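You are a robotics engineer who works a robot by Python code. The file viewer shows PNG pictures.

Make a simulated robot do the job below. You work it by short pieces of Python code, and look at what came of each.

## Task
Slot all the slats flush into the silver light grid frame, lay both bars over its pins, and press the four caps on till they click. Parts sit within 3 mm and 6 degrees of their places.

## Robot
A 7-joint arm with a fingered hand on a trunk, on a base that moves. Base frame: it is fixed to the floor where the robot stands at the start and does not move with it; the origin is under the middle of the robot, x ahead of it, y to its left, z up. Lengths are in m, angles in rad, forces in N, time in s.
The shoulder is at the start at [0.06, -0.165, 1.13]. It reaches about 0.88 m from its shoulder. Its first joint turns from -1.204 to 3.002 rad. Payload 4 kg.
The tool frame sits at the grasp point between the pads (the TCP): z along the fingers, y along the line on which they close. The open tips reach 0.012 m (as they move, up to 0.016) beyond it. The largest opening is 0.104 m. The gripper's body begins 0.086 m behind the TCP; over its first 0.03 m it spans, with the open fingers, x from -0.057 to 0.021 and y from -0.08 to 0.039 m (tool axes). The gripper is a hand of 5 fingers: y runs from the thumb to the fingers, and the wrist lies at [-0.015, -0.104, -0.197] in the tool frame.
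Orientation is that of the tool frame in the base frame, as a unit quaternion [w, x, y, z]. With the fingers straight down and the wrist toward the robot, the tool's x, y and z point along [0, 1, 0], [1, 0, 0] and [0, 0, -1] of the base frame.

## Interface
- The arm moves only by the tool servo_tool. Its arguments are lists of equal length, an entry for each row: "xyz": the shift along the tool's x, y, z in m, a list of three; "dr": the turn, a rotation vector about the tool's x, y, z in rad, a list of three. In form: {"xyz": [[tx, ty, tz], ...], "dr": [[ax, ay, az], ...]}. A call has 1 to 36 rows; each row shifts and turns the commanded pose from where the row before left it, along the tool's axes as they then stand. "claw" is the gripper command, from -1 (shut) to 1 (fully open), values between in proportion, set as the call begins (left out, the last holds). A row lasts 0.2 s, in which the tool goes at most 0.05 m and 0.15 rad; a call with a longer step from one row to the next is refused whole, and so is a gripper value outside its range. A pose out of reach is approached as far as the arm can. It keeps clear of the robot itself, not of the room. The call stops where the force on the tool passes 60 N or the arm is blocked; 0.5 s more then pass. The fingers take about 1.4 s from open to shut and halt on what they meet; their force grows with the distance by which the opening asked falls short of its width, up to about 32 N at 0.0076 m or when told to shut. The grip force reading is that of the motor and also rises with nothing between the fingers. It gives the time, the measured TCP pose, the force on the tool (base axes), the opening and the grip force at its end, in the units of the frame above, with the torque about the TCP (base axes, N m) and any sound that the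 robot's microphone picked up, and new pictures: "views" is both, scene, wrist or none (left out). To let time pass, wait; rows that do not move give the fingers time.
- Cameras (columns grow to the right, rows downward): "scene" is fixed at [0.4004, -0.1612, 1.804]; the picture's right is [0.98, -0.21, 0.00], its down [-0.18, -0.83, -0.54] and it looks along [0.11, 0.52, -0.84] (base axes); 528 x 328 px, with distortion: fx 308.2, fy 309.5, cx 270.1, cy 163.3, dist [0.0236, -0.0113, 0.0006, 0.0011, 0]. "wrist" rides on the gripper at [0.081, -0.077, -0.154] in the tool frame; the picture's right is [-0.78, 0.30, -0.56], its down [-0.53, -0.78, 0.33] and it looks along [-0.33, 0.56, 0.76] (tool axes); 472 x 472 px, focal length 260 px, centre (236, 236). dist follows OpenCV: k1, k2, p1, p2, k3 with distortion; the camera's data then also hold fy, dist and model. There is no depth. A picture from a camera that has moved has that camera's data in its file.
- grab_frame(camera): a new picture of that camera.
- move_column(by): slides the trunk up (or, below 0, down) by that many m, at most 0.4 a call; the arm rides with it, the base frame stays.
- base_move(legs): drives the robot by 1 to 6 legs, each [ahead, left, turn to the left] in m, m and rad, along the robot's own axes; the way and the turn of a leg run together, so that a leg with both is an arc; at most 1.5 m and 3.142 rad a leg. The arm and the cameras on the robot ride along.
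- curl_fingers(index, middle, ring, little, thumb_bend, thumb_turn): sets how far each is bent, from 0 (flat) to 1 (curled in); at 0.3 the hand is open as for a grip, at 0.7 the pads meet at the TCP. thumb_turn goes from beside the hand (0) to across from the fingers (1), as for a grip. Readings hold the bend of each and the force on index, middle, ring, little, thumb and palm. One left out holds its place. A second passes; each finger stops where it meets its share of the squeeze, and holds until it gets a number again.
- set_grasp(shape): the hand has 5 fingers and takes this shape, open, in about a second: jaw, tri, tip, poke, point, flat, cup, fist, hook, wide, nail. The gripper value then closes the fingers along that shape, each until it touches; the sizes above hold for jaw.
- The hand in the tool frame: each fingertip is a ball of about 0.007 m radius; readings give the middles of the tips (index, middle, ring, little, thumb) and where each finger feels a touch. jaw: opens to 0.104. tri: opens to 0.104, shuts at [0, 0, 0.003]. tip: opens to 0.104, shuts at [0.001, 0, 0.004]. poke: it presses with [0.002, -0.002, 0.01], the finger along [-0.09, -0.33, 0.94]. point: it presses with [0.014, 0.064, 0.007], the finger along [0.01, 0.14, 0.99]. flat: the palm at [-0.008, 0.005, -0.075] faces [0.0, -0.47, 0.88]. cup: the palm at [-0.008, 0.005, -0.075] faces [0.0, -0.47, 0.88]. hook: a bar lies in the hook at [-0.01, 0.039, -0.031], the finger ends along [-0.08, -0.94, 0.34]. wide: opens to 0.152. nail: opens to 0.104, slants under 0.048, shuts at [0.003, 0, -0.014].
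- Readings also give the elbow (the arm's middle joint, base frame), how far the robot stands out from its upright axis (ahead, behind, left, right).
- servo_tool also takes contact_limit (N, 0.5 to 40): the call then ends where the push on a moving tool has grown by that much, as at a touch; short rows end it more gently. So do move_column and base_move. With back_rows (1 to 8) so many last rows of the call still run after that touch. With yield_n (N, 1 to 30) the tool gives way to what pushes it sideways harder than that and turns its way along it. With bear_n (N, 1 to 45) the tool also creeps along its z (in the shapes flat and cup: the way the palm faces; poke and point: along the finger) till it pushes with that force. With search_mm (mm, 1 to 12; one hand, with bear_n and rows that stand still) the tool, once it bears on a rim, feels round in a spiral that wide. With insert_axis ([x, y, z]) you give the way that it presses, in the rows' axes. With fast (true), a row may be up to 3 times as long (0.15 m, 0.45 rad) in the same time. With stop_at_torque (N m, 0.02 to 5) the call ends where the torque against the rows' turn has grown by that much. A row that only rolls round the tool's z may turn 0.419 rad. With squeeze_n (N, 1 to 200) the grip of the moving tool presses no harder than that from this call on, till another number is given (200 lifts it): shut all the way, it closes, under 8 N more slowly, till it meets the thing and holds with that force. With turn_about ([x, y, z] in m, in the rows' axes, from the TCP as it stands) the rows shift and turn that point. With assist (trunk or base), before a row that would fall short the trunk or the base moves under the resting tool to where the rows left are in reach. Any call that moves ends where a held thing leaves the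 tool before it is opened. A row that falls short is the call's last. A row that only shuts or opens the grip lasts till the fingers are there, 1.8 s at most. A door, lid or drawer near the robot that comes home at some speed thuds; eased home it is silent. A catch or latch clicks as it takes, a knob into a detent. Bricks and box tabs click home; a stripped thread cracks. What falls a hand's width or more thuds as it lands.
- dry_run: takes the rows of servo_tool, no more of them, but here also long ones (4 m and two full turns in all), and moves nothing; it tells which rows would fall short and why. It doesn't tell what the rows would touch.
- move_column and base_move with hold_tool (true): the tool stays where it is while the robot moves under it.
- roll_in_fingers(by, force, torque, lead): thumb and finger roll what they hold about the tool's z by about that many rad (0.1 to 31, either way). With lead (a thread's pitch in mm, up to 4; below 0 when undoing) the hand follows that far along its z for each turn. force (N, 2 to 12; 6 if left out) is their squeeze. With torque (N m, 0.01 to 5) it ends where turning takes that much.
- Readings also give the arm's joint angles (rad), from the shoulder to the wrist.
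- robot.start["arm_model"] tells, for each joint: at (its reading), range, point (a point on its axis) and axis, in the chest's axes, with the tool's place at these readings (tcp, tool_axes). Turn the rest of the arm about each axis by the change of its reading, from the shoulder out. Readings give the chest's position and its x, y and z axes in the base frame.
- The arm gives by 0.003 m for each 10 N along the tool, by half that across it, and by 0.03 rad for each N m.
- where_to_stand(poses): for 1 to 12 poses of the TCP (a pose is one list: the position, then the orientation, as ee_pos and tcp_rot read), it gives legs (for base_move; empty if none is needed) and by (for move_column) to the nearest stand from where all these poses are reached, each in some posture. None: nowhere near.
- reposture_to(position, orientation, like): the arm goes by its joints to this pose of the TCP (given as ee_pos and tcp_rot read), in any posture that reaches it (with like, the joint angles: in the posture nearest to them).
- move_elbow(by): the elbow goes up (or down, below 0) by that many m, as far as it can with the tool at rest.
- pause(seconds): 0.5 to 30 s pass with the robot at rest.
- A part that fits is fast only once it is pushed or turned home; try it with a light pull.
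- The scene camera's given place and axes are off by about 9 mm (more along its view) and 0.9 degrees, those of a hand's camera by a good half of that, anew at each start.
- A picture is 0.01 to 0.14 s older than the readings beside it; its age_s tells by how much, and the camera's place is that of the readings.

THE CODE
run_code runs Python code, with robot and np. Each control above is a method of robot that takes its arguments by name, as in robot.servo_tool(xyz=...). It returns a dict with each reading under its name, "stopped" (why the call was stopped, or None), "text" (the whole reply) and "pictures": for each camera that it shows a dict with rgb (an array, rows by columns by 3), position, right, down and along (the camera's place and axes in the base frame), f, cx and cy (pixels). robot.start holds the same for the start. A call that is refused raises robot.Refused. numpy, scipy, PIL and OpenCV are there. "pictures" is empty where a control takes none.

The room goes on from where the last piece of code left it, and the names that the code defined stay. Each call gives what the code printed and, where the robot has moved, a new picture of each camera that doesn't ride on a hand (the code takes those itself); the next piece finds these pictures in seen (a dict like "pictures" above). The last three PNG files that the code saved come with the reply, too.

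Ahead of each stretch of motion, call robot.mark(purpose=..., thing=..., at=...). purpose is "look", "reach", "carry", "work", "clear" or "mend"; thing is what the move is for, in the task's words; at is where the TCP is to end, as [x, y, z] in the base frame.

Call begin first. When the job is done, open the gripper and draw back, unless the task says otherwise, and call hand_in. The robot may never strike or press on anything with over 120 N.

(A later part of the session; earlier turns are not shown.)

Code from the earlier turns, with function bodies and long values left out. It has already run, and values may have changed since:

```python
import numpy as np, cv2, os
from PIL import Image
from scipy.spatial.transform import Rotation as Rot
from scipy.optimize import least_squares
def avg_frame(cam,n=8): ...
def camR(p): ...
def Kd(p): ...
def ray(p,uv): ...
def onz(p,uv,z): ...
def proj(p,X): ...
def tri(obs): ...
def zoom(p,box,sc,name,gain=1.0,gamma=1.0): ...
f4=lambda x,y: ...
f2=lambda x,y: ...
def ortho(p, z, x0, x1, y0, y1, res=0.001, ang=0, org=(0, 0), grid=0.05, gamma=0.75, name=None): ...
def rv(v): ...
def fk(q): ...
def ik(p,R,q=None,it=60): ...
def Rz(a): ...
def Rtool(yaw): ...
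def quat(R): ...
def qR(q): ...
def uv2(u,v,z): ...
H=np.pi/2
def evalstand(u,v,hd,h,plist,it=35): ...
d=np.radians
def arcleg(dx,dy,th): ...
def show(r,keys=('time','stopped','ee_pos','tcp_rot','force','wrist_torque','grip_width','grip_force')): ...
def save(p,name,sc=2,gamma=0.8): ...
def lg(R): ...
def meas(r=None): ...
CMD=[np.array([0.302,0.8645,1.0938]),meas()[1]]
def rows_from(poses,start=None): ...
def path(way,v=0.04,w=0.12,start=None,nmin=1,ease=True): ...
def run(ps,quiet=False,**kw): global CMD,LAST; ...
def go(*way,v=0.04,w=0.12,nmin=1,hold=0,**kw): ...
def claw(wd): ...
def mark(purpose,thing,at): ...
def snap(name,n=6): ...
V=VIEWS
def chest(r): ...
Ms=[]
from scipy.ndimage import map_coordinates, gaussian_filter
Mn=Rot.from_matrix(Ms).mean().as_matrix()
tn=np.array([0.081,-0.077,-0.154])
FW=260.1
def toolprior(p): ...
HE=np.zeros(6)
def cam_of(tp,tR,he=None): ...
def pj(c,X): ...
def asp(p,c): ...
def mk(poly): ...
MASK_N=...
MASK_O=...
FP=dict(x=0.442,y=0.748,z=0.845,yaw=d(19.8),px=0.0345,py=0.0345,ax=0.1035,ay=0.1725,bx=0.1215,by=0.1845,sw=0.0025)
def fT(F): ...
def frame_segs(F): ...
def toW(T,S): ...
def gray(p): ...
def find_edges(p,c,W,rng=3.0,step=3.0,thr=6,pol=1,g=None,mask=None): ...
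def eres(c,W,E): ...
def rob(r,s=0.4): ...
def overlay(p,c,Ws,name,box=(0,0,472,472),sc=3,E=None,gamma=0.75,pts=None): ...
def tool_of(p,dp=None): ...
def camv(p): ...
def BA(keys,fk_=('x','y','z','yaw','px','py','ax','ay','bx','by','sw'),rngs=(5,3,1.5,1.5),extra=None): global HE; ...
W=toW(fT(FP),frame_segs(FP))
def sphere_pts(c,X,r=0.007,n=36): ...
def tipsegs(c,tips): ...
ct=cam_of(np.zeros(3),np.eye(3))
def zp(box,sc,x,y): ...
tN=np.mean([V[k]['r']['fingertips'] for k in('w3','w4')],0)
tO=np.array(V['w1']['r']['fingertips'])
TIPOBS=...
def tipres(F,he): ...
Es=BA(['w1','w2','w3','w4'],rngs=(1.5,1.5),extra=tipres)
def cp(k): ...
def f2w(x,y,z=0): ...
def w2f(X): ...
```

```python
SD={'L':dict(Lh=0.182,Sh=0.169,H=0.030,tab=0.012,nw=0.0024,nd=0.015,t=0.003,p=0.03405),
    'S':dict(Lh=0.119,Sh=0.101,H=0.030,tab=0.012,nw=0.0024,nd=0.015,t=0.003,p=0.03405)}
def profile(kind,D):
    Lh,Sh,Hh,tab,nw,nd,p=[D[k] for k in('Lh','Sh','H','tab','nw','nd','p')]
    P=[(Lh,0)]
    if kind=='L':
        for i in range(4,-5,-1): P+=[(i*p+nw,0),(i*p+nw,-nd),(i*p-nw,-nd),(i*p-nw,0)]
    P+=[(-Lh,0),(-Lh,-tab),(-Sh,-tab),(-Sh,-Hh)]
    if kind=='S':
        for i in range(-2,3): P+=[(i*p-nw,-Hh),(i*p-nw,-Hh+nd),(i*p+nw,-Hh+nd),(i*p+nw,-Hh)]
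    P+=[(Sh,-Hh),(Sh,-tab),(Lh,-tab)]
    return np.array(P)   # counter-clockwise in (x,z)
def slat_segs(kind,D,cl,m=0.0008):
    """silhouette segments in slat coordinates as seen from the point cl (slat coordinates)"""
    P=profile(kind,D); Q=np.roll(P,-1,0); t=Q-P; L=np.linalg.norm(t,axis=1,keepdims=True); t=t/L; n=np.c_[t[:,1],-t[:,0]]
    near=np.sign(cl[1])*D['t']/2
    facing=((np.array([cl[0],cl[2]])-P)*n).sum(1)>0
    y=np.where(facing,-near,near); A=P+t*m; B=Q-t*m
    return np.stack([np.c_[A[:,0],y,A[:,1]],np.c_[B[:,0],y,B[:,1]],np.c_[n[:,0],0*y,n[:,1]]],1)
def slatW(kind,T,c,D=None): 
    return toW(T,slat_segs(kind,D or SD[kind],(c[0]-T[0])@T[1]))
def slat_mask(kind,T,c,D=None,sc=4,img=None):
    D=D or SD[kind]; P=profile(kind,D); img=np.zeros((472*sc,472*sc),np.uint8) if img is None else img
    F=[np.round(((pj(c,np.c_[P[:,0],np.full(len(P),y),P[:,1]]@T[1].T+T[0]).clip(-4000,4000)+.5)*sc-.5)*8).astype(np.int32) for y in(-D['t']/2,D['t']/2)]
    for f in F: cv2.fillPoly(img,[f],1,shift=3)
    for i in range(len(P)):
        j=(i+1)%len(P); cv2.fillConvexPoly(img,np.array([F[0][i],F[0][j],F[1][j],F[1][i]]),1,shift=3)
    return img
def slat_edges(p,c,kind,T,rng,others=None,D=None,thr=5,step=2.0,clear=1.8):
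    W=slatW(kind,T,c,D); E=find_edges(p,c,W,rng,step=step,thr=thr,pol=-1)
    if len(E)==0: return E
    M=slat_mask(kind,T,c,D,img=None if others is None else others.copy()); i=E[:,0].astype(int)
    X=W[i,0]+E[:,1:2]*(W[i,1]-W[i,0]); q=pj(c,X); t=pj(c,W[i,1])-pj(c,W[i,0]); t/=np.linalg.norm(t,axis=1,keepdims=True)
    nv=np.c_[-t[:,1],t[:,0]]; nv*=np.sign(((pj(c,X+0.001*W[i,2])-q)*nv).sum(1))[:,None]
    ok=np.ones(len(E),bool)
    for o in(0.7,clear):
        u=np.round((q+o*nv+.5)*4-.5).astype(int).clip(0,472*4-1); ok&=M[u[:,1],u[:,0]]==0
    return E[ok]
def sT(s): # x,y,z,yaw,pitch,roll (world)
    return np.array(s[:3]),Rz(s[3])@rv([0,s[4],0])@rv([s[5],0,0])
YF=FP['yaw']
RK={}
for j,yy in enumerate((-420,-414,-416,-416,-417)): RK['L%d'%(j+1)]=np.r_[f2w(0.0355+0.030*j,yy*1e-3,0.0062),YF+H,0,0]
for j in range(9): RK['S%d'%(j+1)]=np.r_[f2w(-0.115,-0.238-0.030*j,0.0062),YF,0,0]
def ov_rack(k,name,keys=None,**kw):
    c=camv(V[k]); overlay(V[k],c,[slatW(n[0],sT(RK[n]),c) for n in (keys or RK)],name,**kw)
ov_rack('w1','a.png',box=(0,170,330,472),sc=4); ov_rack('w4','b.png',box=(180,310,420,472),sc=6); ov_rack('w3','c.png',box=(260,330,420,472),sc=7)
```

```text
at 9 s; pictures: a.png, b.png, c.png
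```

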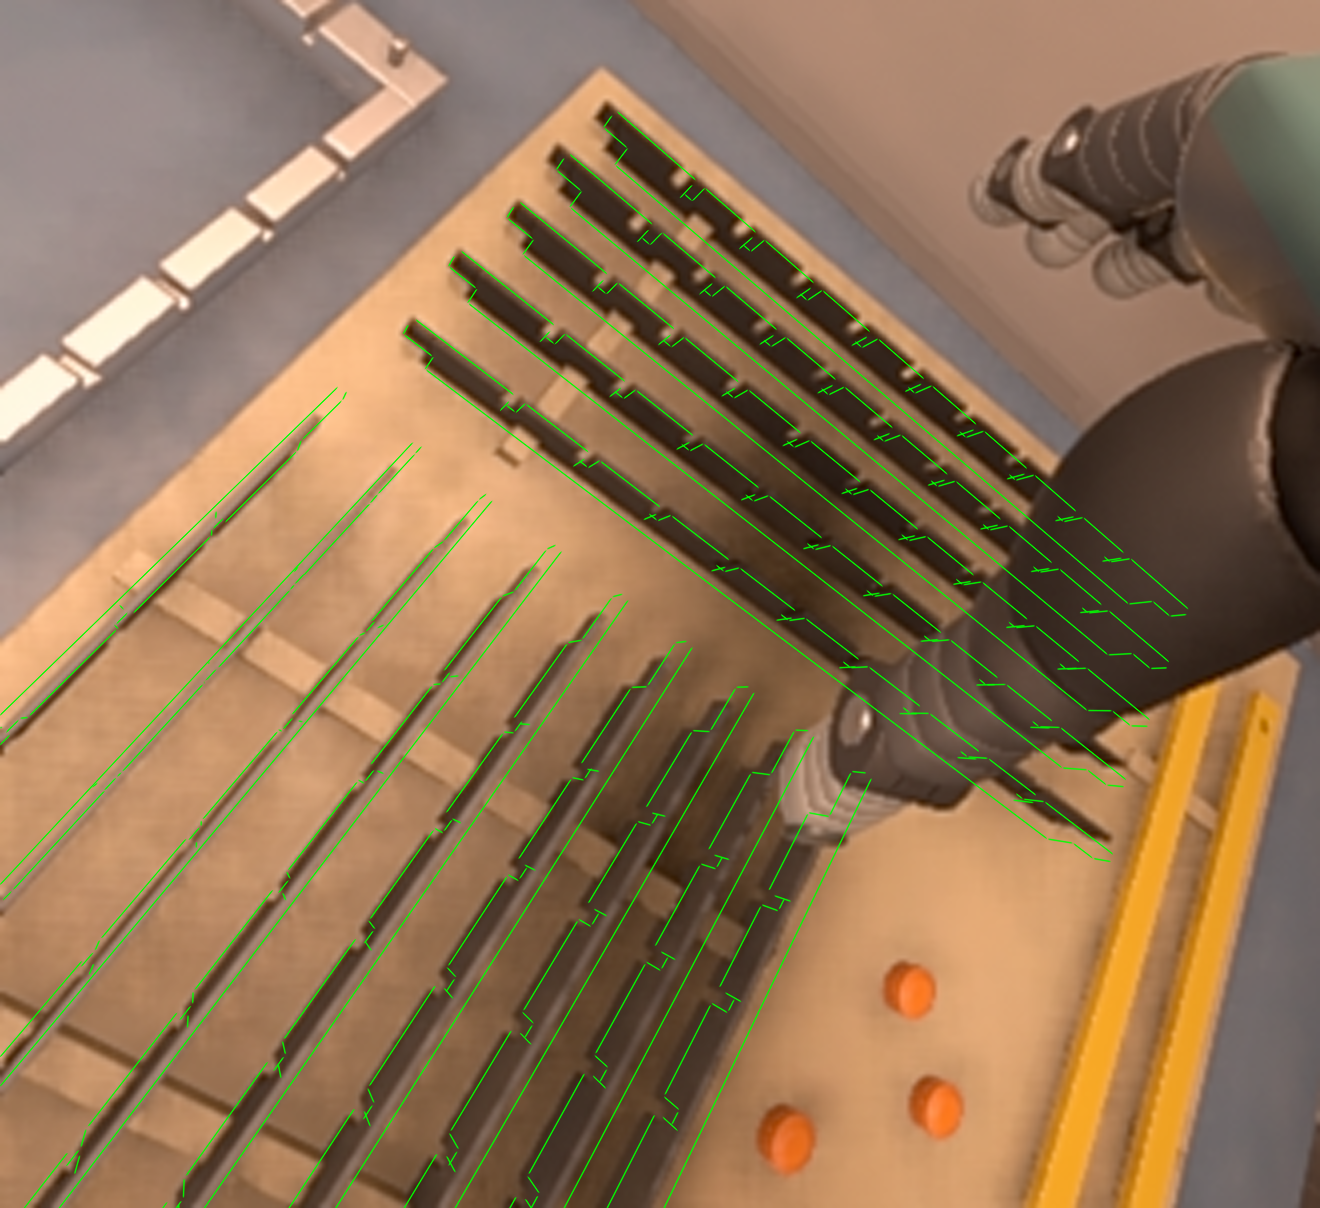

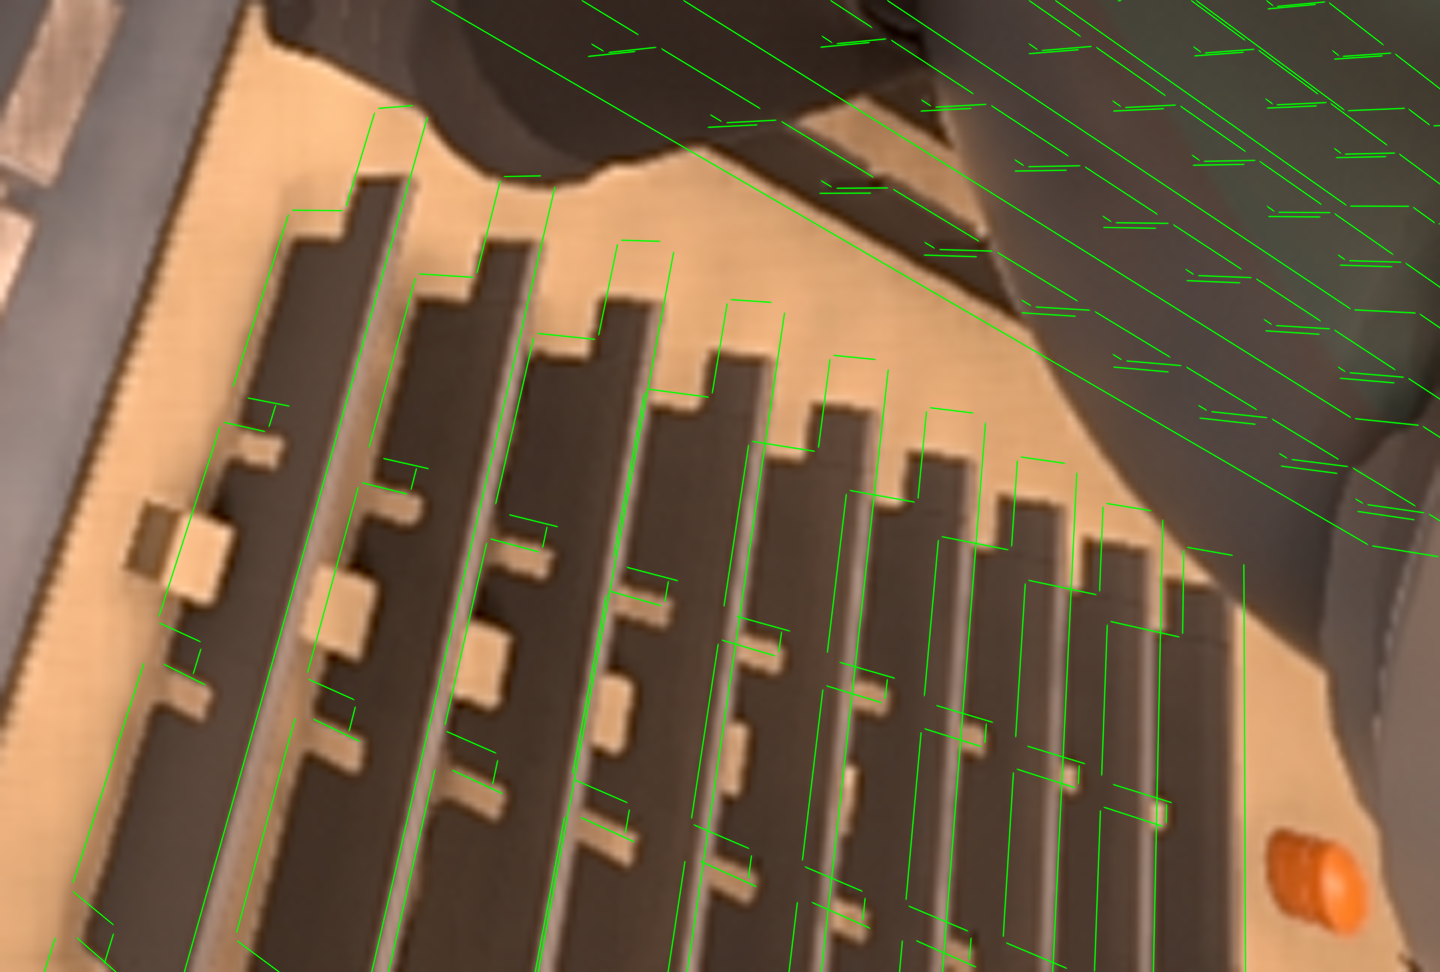

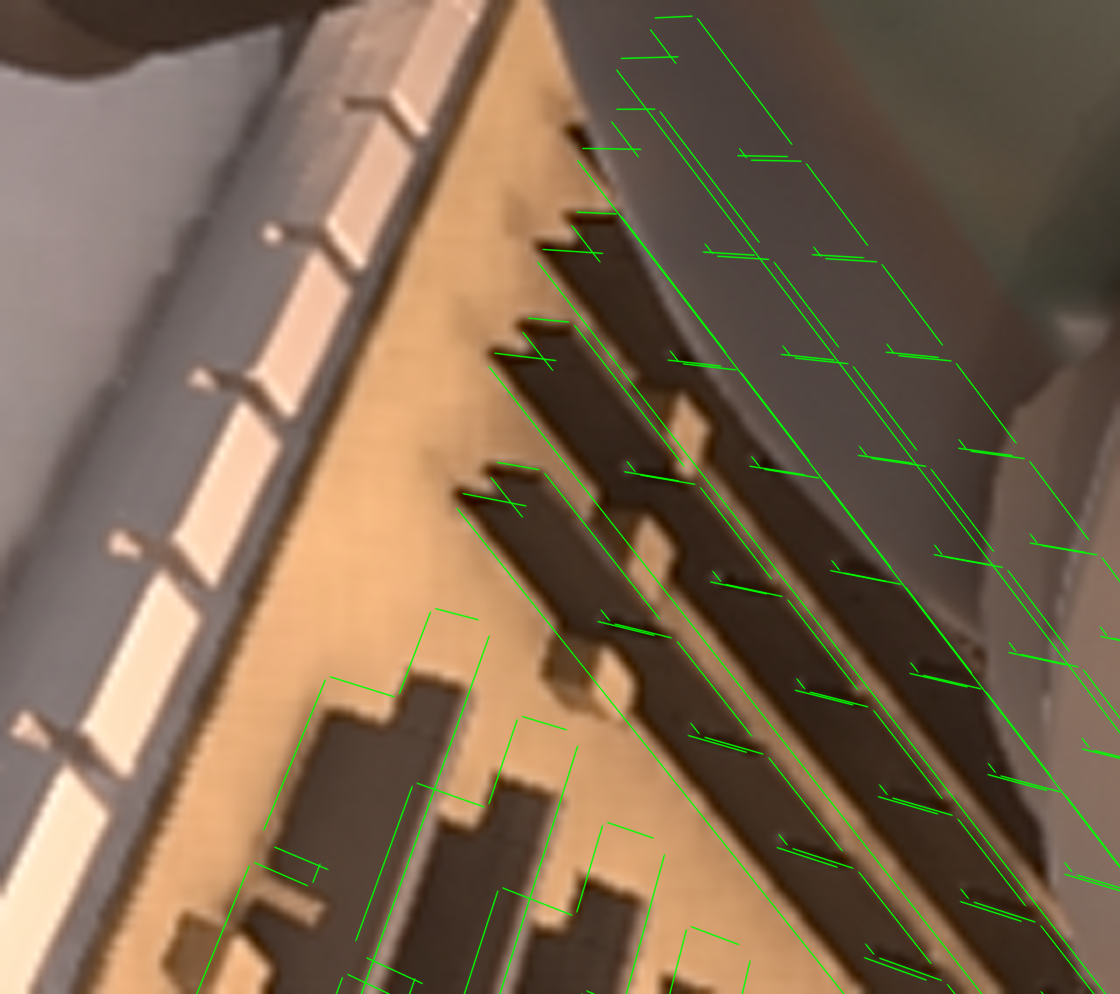

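```python
SD['S']['Lh']=0.113; SD['L']['Lh']=0.181
RP=dict(Lx=0.041,Ly=-0.418,Lyaw=0.026,Lp=0.030,Lsk=0.0,Sx=-0.1195,Sy=-0.2405,Syaw=0.026,Sp=0.030,Ssk=0.0,z=0.0062)
def racks(RP):
    o={}
    for j in range(5):
        q=Rz(RP['Lyaw'])@np.array([RP['Lp']*j,RP['Lsk']*j,0]); o['L%d'%(j+1)]=np.r_[f2w(RP['Lx']+q[0],RP['Ly']+q[1],RP['z']),FP['yaw']+RP['Lyaw']+H,0,0]
    for j in range(9):
        q=Rz(RP['Syaw'])@np.array([RP['Ssk']*j,-RP['Sp']*j,0]); o['S%d'%(j+1)]=np.r_[f2w(RP['Sx']+q[0],RP['Sy']+q[1],RP['z']),FP['yaw']+RP['Syaw'],0,0]
    return o
def allmask(c,R_):
    M=None
    for n,s in R_.items(): M=slat_mask(n[0],sT(s),c,img=M)
    return M
def fit_racks(keys,rngs=(3,2,1.2,1.2),dims=(('L','Lh'),('L','Sh'),('L','H'),('L','tab'),('L','nw'),('L','nd'),('S','Lh'),('S','Sh'),('S','H'),('S','tab'),('S','nw'),('S','nd'))):
    global RK
    cs={k:camv(V[k]) for k in keys}; rk=list(RP)
    for rng in rngs:
        RK=racks(RP); Es={}
        for k in keys:
            M=allmask(cs[k],RK)
            for n in RK: Es[k,n]=slat_edges(V[k],cs[k],n[0],sT(RK[n]),rng,others=M)
        x0=np.r_[[RP[n] for n in rk],[SD[a][b] for a,b in dims]]
        def f(x):
            R_=racks(dict(zip(rk,x))); D={a:dict(SD[a]) for a in SD}
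            for (a,b),v in zip(dims,x[len(rk):]): D[a][b]=v
            return np.concatenate([rob(eres(cs[k],slatW(n[0],sT(R_[n]),cs[k],D[n[0]]),E),rng/4)/0.6 for (k,n),E in Es.items() if len(E)]+[(x-x0)/0.003])
        s=least_squares(f,x0,x_scale=1e-3,max_nfev=15); RP.update(zip(rk,s.x))
        for (a,b),v in zip(dims,s.x[len(rk):]): SD[a][b]=v
    RK=racks(RP); print({k:round(float(v)*1e3,2) for k,v in RP.items()}); print({a:{k:round(float(v)*1e3,2) for k,v in SD[a].items()} for a in SD}); print('mad',np.median(abs(s.fun))*0.6)
    return Es
Es=fit_racks(['w1','w3','w4'])
ov_rack('w1','a.png',box=(0,170,330,472),sc=4); ov_rack('w4','b.png',box=(180,310,420,472),sc=6); ov_rack('w3','c.png',box=(260,330,420,472),sc=7)
```

```text
{'Lx': 38.98, 'Ly': -417.2, 'Lyaw': 16.39, 'Lp': 30.31, 'Lsk': 1.49, 'Sx': -119.69, 'Sy': -240.58, 'Syaw': 18.2, 'Sp': 29.08, 'Ssk': -0.04, 'z': 4.38}
{'L': {'Lh': 179.85, 'Sh': 169.44, 'H': 27.46, 'tab': 12.41, 'nw': 2.78, 'nd': 15.19, 't': 3.0, 'p': 34.05}, 'S': {'Lh': 111.86, 'Sh': 101.27, 'H': 25.6, 'tab': 10.63, 'nw': 2.25, 'nd': 15.59, 't': 3.0, 'p': 34.05}}
mad 0.10562751834064146
at 9 s; pictures: a.png, b.png, c.png
```

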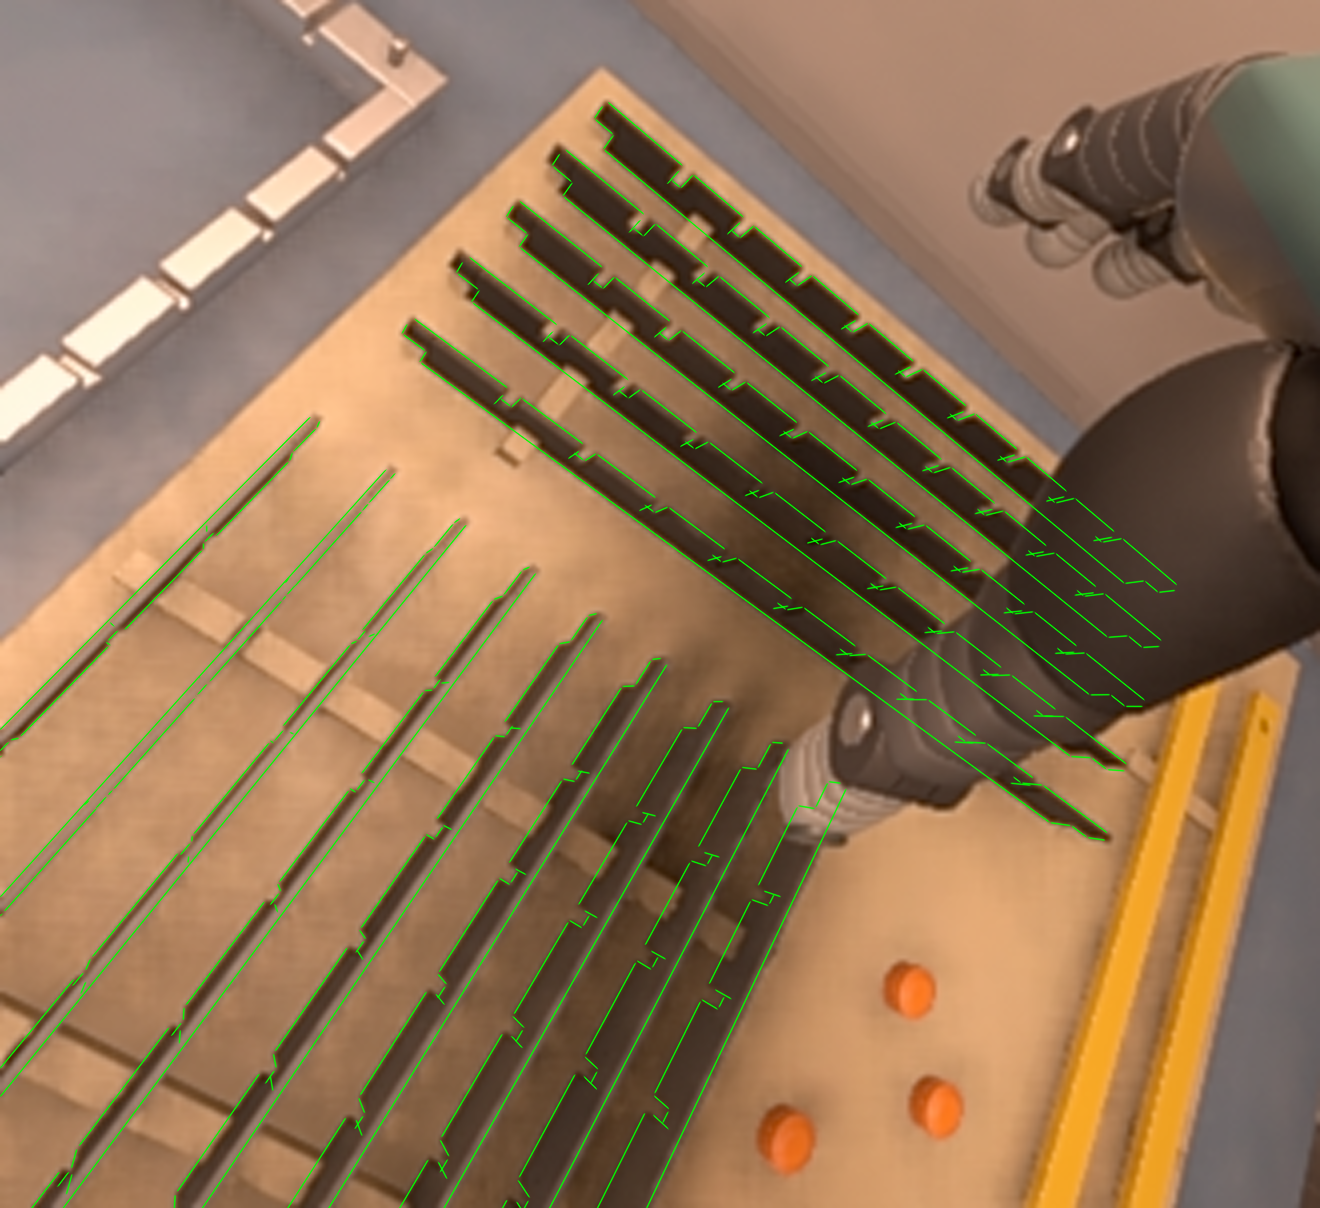

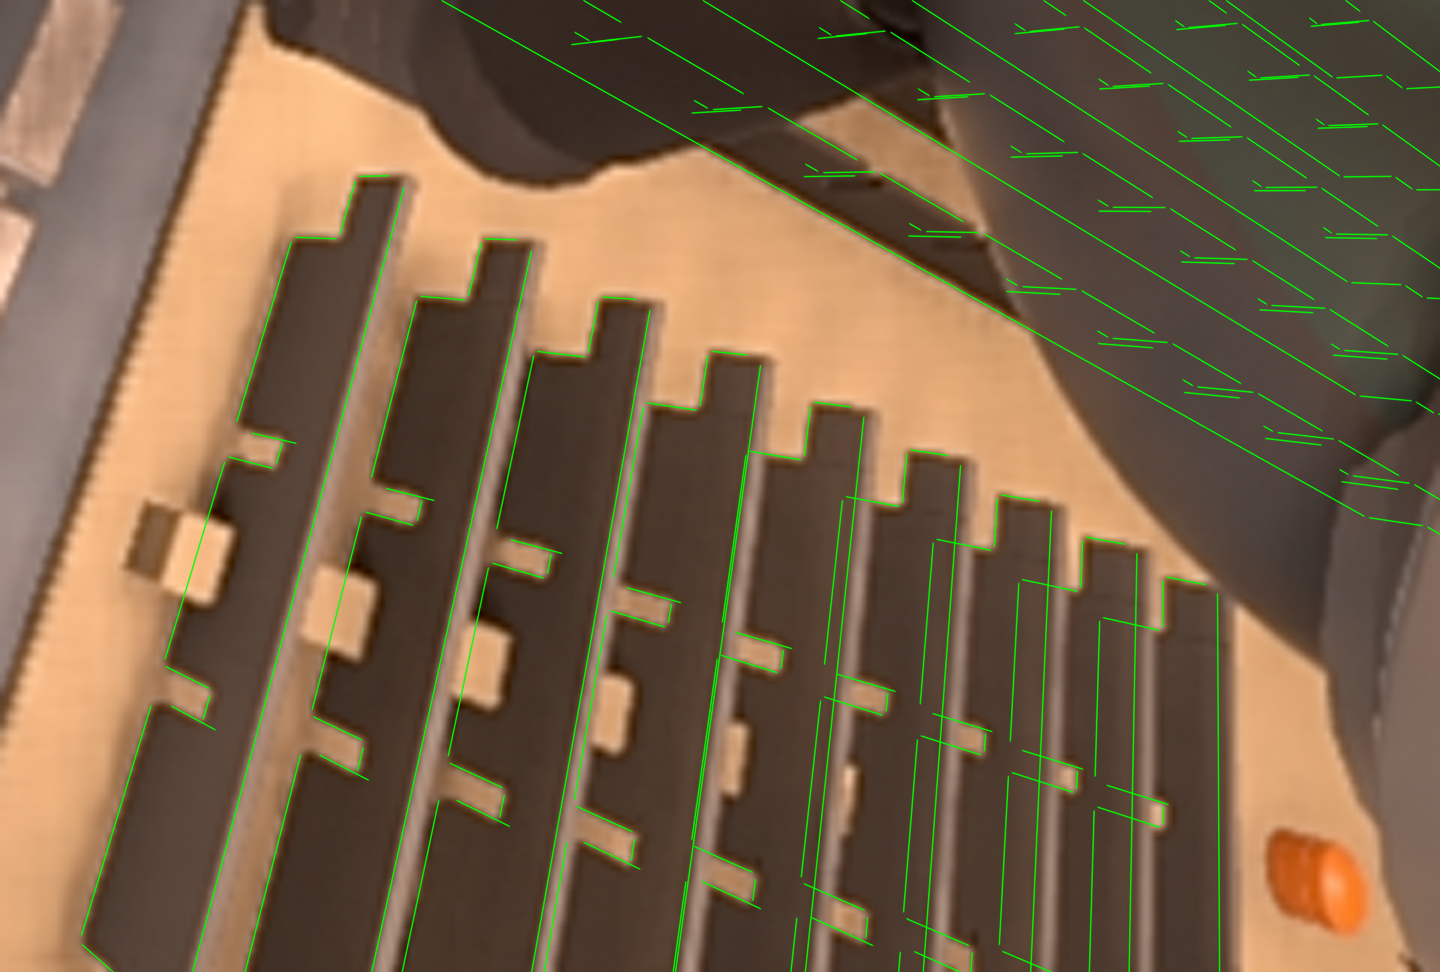

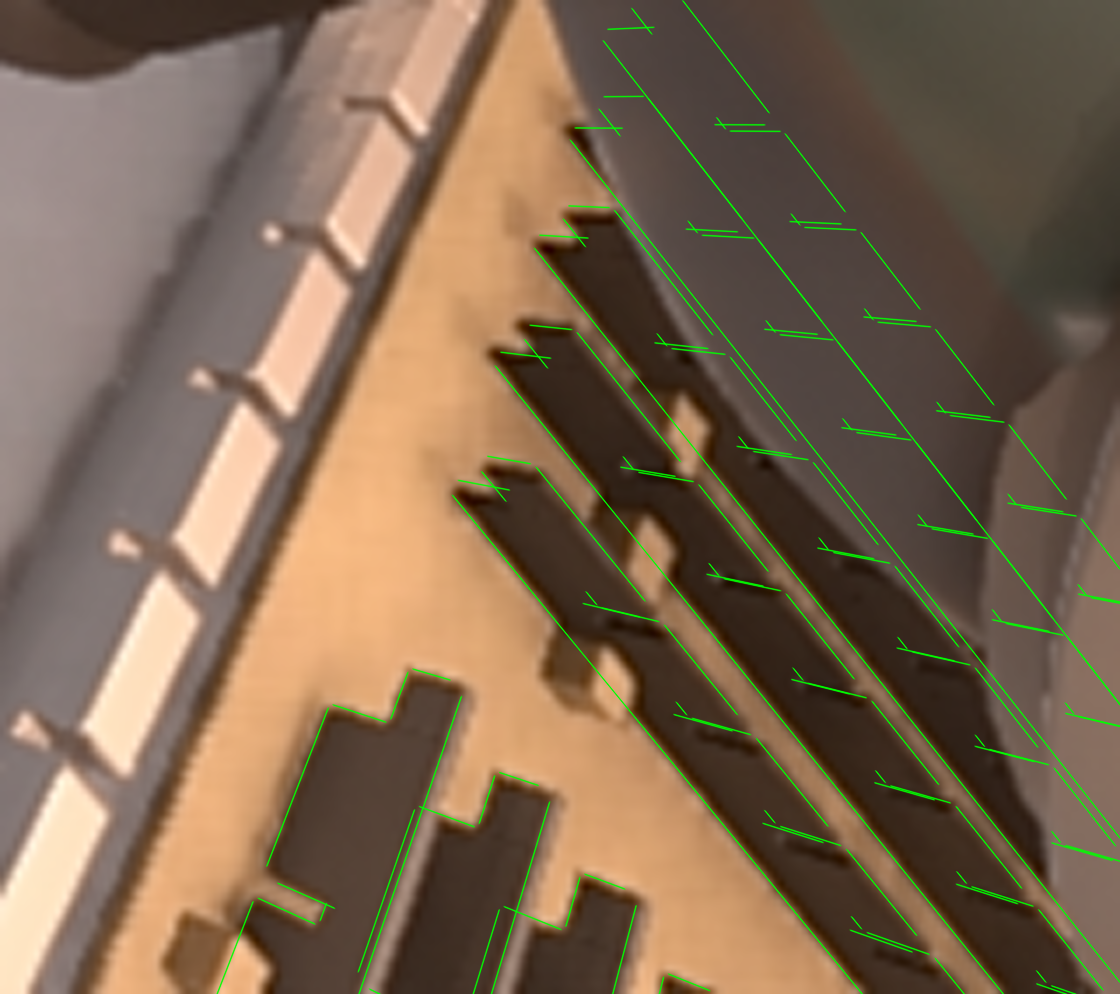

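```python
RP['z']=0.0062; RK=racks(RP); RK['L1'][:3]+=Rz(RK['L1'][3])@np.array([-0.002,0,0])
GX=0.0195
def grasp_pose(s,gx=GX,dz=0.0,dyaw=0.0):
    o,R=sT(np.r_[s[:4],0,0]); return o+R@np.array([gx,0,0])+[0,0,dz],Rtool(s[3]-H+dyaw)
G=grasp_pose(RK['L1'],dz=0.028)
mark('reach','first long slat',grasp_pose(RK['L1'],dz=-0.004)[0])
r=go((G[0]*0.8+CMD[0]*0.2+[0,0,0.012],G[1]),G)
p=snap('w5'); p['mask']=MASK_N; p['prior']=toolprior(p); p['dp']=np.zeros(6)
save(p,'w.png',sc=3); ov_rack('w5','a.png'); print(r['joint angles'],r['elbow'])
```

```text
t 11.4 stop None ee [0.6051 0.3806 0.8853] err mm [-1.4  1.7  0.8] rot mrad [-3. -1.  2.] F [-0.1, 0.2, -0.4] T [-0.01, 0.02, 0.02] w 0.0142 gf 0.1 
[0.569, 1.957, -1.03, 1.824, 1.197, -0.627, 0.997] [0.3266, 0.1106, 1.229]
at 11 s; pictures: scene, w.png, a.png
```

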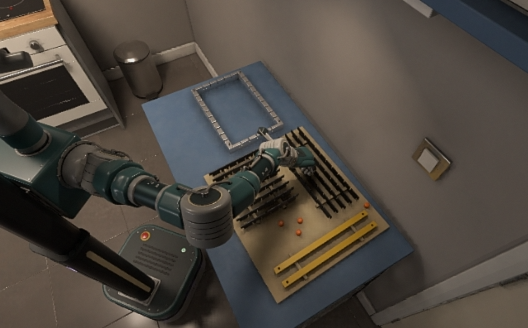

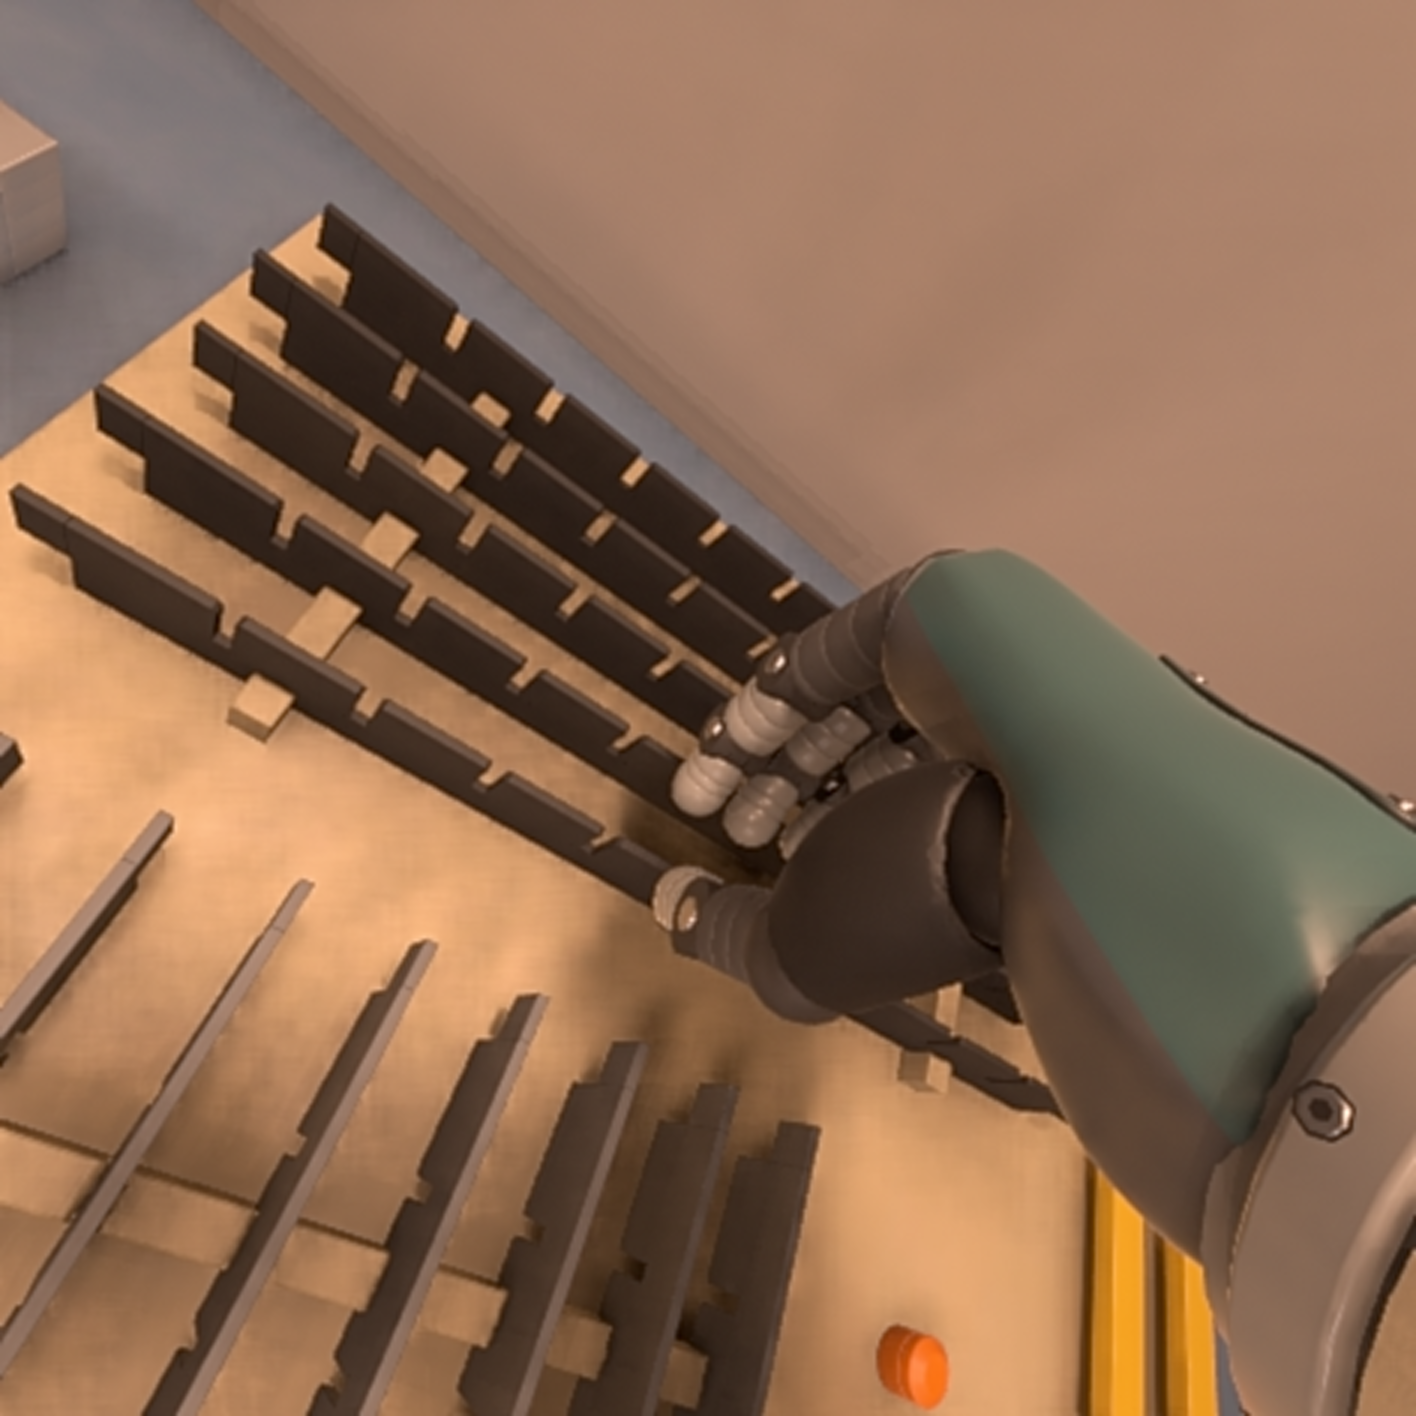

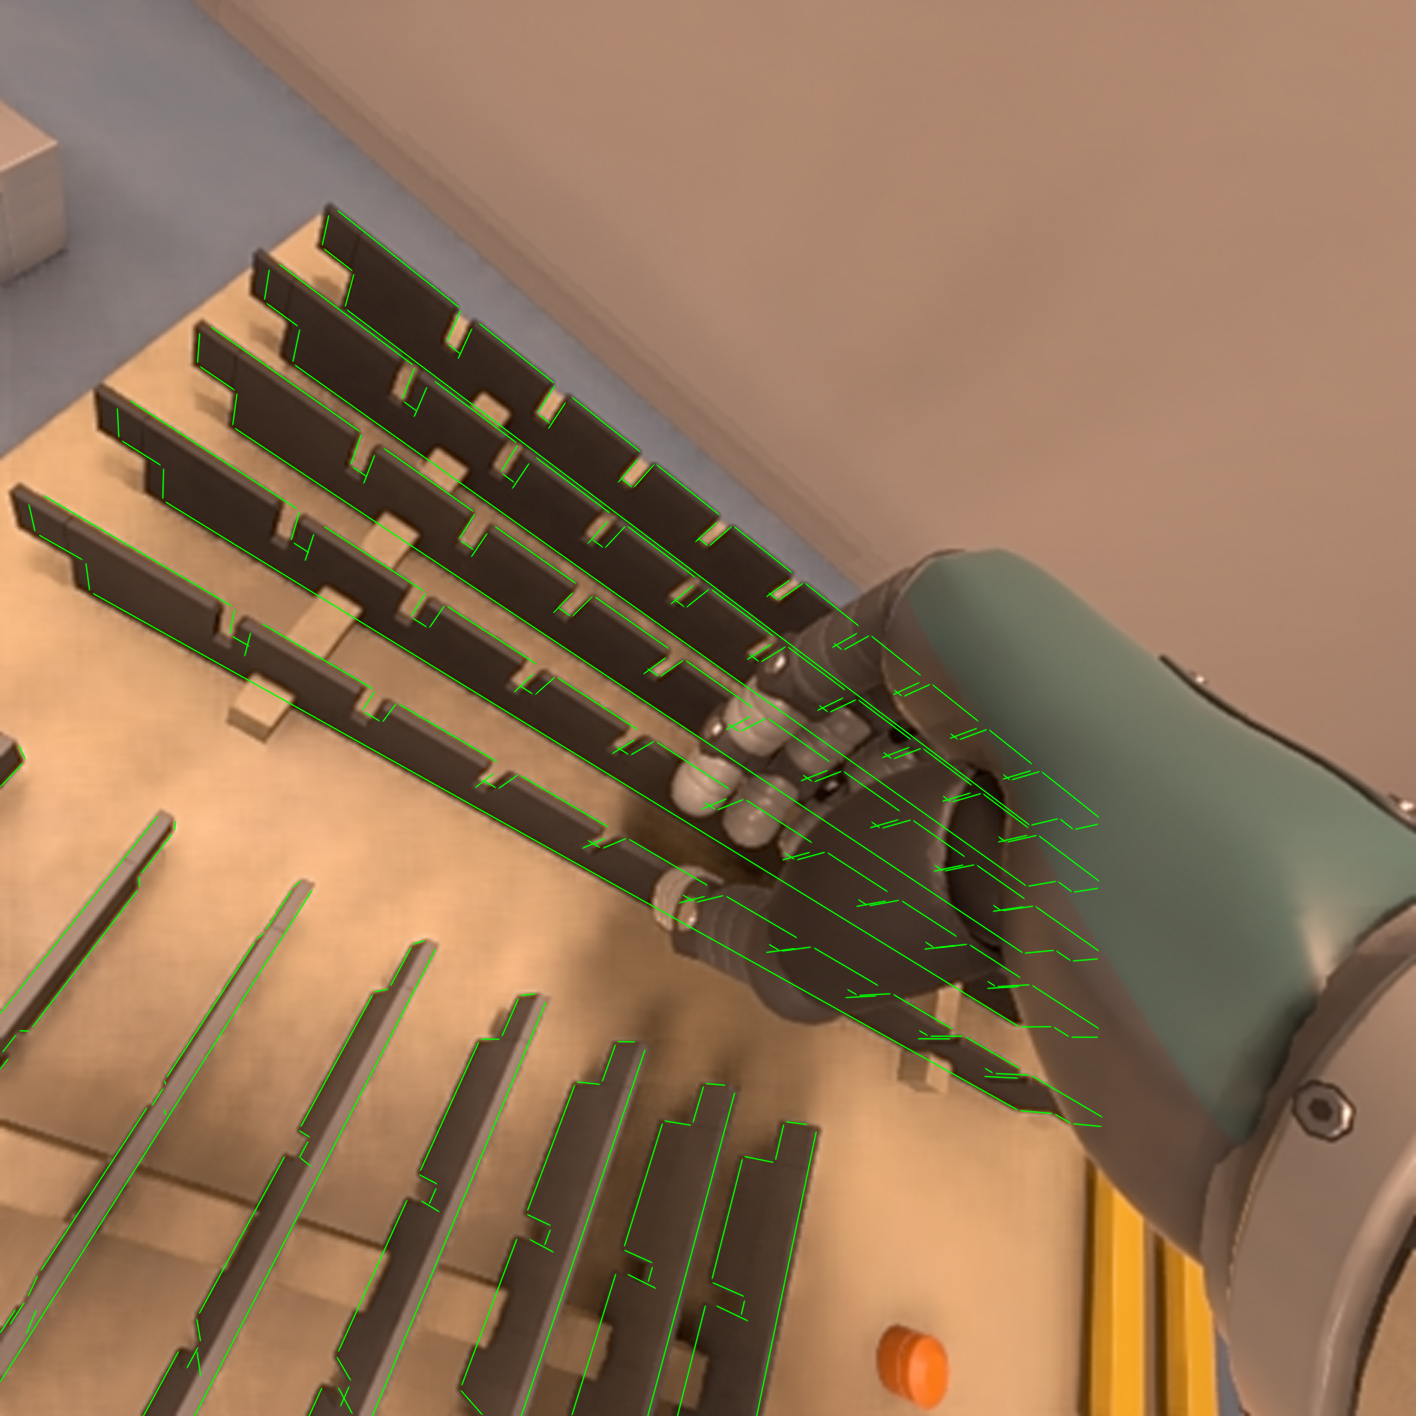

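```python
def prof(p,c,A,B,n,half=0.006,N=40,ch=None):
    """mean brightness across the line A-B along the direction n"""
    s=np.linspace(-half,half,121); t=np.linspace(0,1,N)
    X=A+t[:,None,None]*(B-A)+s[None,:,None]*n; q=pj(c,X.reshape(-1,3))
    g=gray(p) if ch is None else p['rgb'][...,ch]
    return s,map_coordinates(g,[q[:,1],q[:,0]],order=3).reshape(N,-1).mean(0)
import matplotlib; matplotlib.use('Agg'); import matplotlib.pyplot as plt
fig,ax=plt.subplots(2,3,figsize=(15,8)); ax=ax.ravel()
def sl(n,x,y,z): o,R=sT(RK[n]); return o+R@np.array([x,y,z])
for a,(k,n,x0,x1) in zip(ax[:3],[('w5','S2',0.075,0.10),('w1','S2',0.0,0.1),('w5','L1',0.075,0.097)]):
    a.plot(*[u*m for u,m in zip(prof(V[k],camv(V[k]),sl(n,x0,0,0),sl(n,x1,0,0),sT(RK[n])[1][:,1],half=0.008 if n[0]=='S' else 0.02),(1e3,1))]); a.grid(); a.set_title(k+n)
Rf=fT(FP)[1]
for a,(k,A,B,n) in zip(ax[3:],[('w4',(-0.116,-0.102,-0.012),(-0.105,-0.102,-0.012),1),('w4',(-0.068,-0.172,-0.012),(-0.068,-0.180,-0.012),0),('w4',(-0.116,-0.102,0),(-0.105,-0.102,0),1)]):
    a.plot(*[u*m for u,m in zip(prof(V[k],camv(V[k]),f2w(*A),f2w(*B),Rf[:,n],half=0.008),(1e3,1))]); a.grid()
plt.tight_layout(); plt.savefig('a.png',dpi=90)
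zoom(V['w5'],(0,110,180,260),8,'b.png',gamma=0.55);
print(w2f(camv(V['w4'])[0]))
```

```text
Traceback (most recent call last):
  File "code20", line 8, in <module>
    import matplotlib; matplotlib.use('Agg'); import matplotlib.pyplot as plt
    ^^^^^^^^^^^^^^^^^
ModuleNotFoundError: No module named 'matplotlib'
at 11 s; pictures: none, as the robot has not moved
```

```python
def plots(curves,name,w=520,h=330):
    ims=[]
    for x,y,t in curves:
        im=np.full((h,w,3),255,np.uint8); fx=lambda v:int((v-x[0])/(x[-1]-x[0])*(w-1)); fy=lambda v:int(h-1-v/270*(h-1))
        for g in range(int(np.ceil(x[0])),int(x[-1])+1):
            cv2.line(im,(fx(g),0),(fx(g),h),(215,215,215),1)
            if g%2==0: cv2.putText(im,str(g),(fx(g)-5,h-4),0,0.35,(0,0,0),1)
        for g in range(0,270,50): cv2.line(im,(0,fy(g)),(w,fy(g)),(215,215,215),1)
        cv2.polylines(im,[np.array([(fx(a),fy(b)) for a,b in zip(x,y)])],False,(200,0,0),1,cv2.LINE_AA); cv2.putText(im,t,(5,15),0,0.5,(0,0,0),1); im[:,-1]=0; ims.append(im)
    while len(ims)%3: ims.append(np.full((h,w,3),255,np.uint8))
    Image.fromarray(np.vstack([np.hstack(ims[i:i+3]) for i in range(0,len(ims),3)])).save(name)
def sl(n,x,y,z): o,R=sT(RK[n]); return o+R@np.array([x,y,z])
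C=[]
for (k,n,x0,x1) in [('w5','S2',0.075,0.10),('w1','S2',0.0,0.1),('w5','L1',0.075,0.097)]:
    s,g=prof(V[k],camv(V[k]),sl(n,x0,0,0),sl(n,x1,0,0),sT(RK[n])[1][:,1],half=0.008 if n[0]=='S' else 0.02); C.append((s*1e3,g,k+n))
Rf=fT(FP)[1]
for (k,A,B,n) in [('w4',(-0.116,-0.102,-0.012),(-0.105,-0.102,-0.012),1),('w4',(-0.068,-0.172,-0.012),(-0.068,-0.180,-0.012),0),('w4',(-0.116,-0.102,0),(-0.105,-0.102,0),1)]:
    s,g=prof(V[k],camv(V[k]),f2w(*A),f2w(*B),Rf[:,n],half=0.008); C.append((s*1e3,g,k+str(A)))
plots(C,'a.png')
zoom(V['w5'],(0,110,180,260),8,'b.png',gamma=0.55);
print(w2f(camv(V['w4'])[0]))
```

```text
[-0.0712 -0.0873  0.2363]
at 11 s; pictures: a.png, b.png
```

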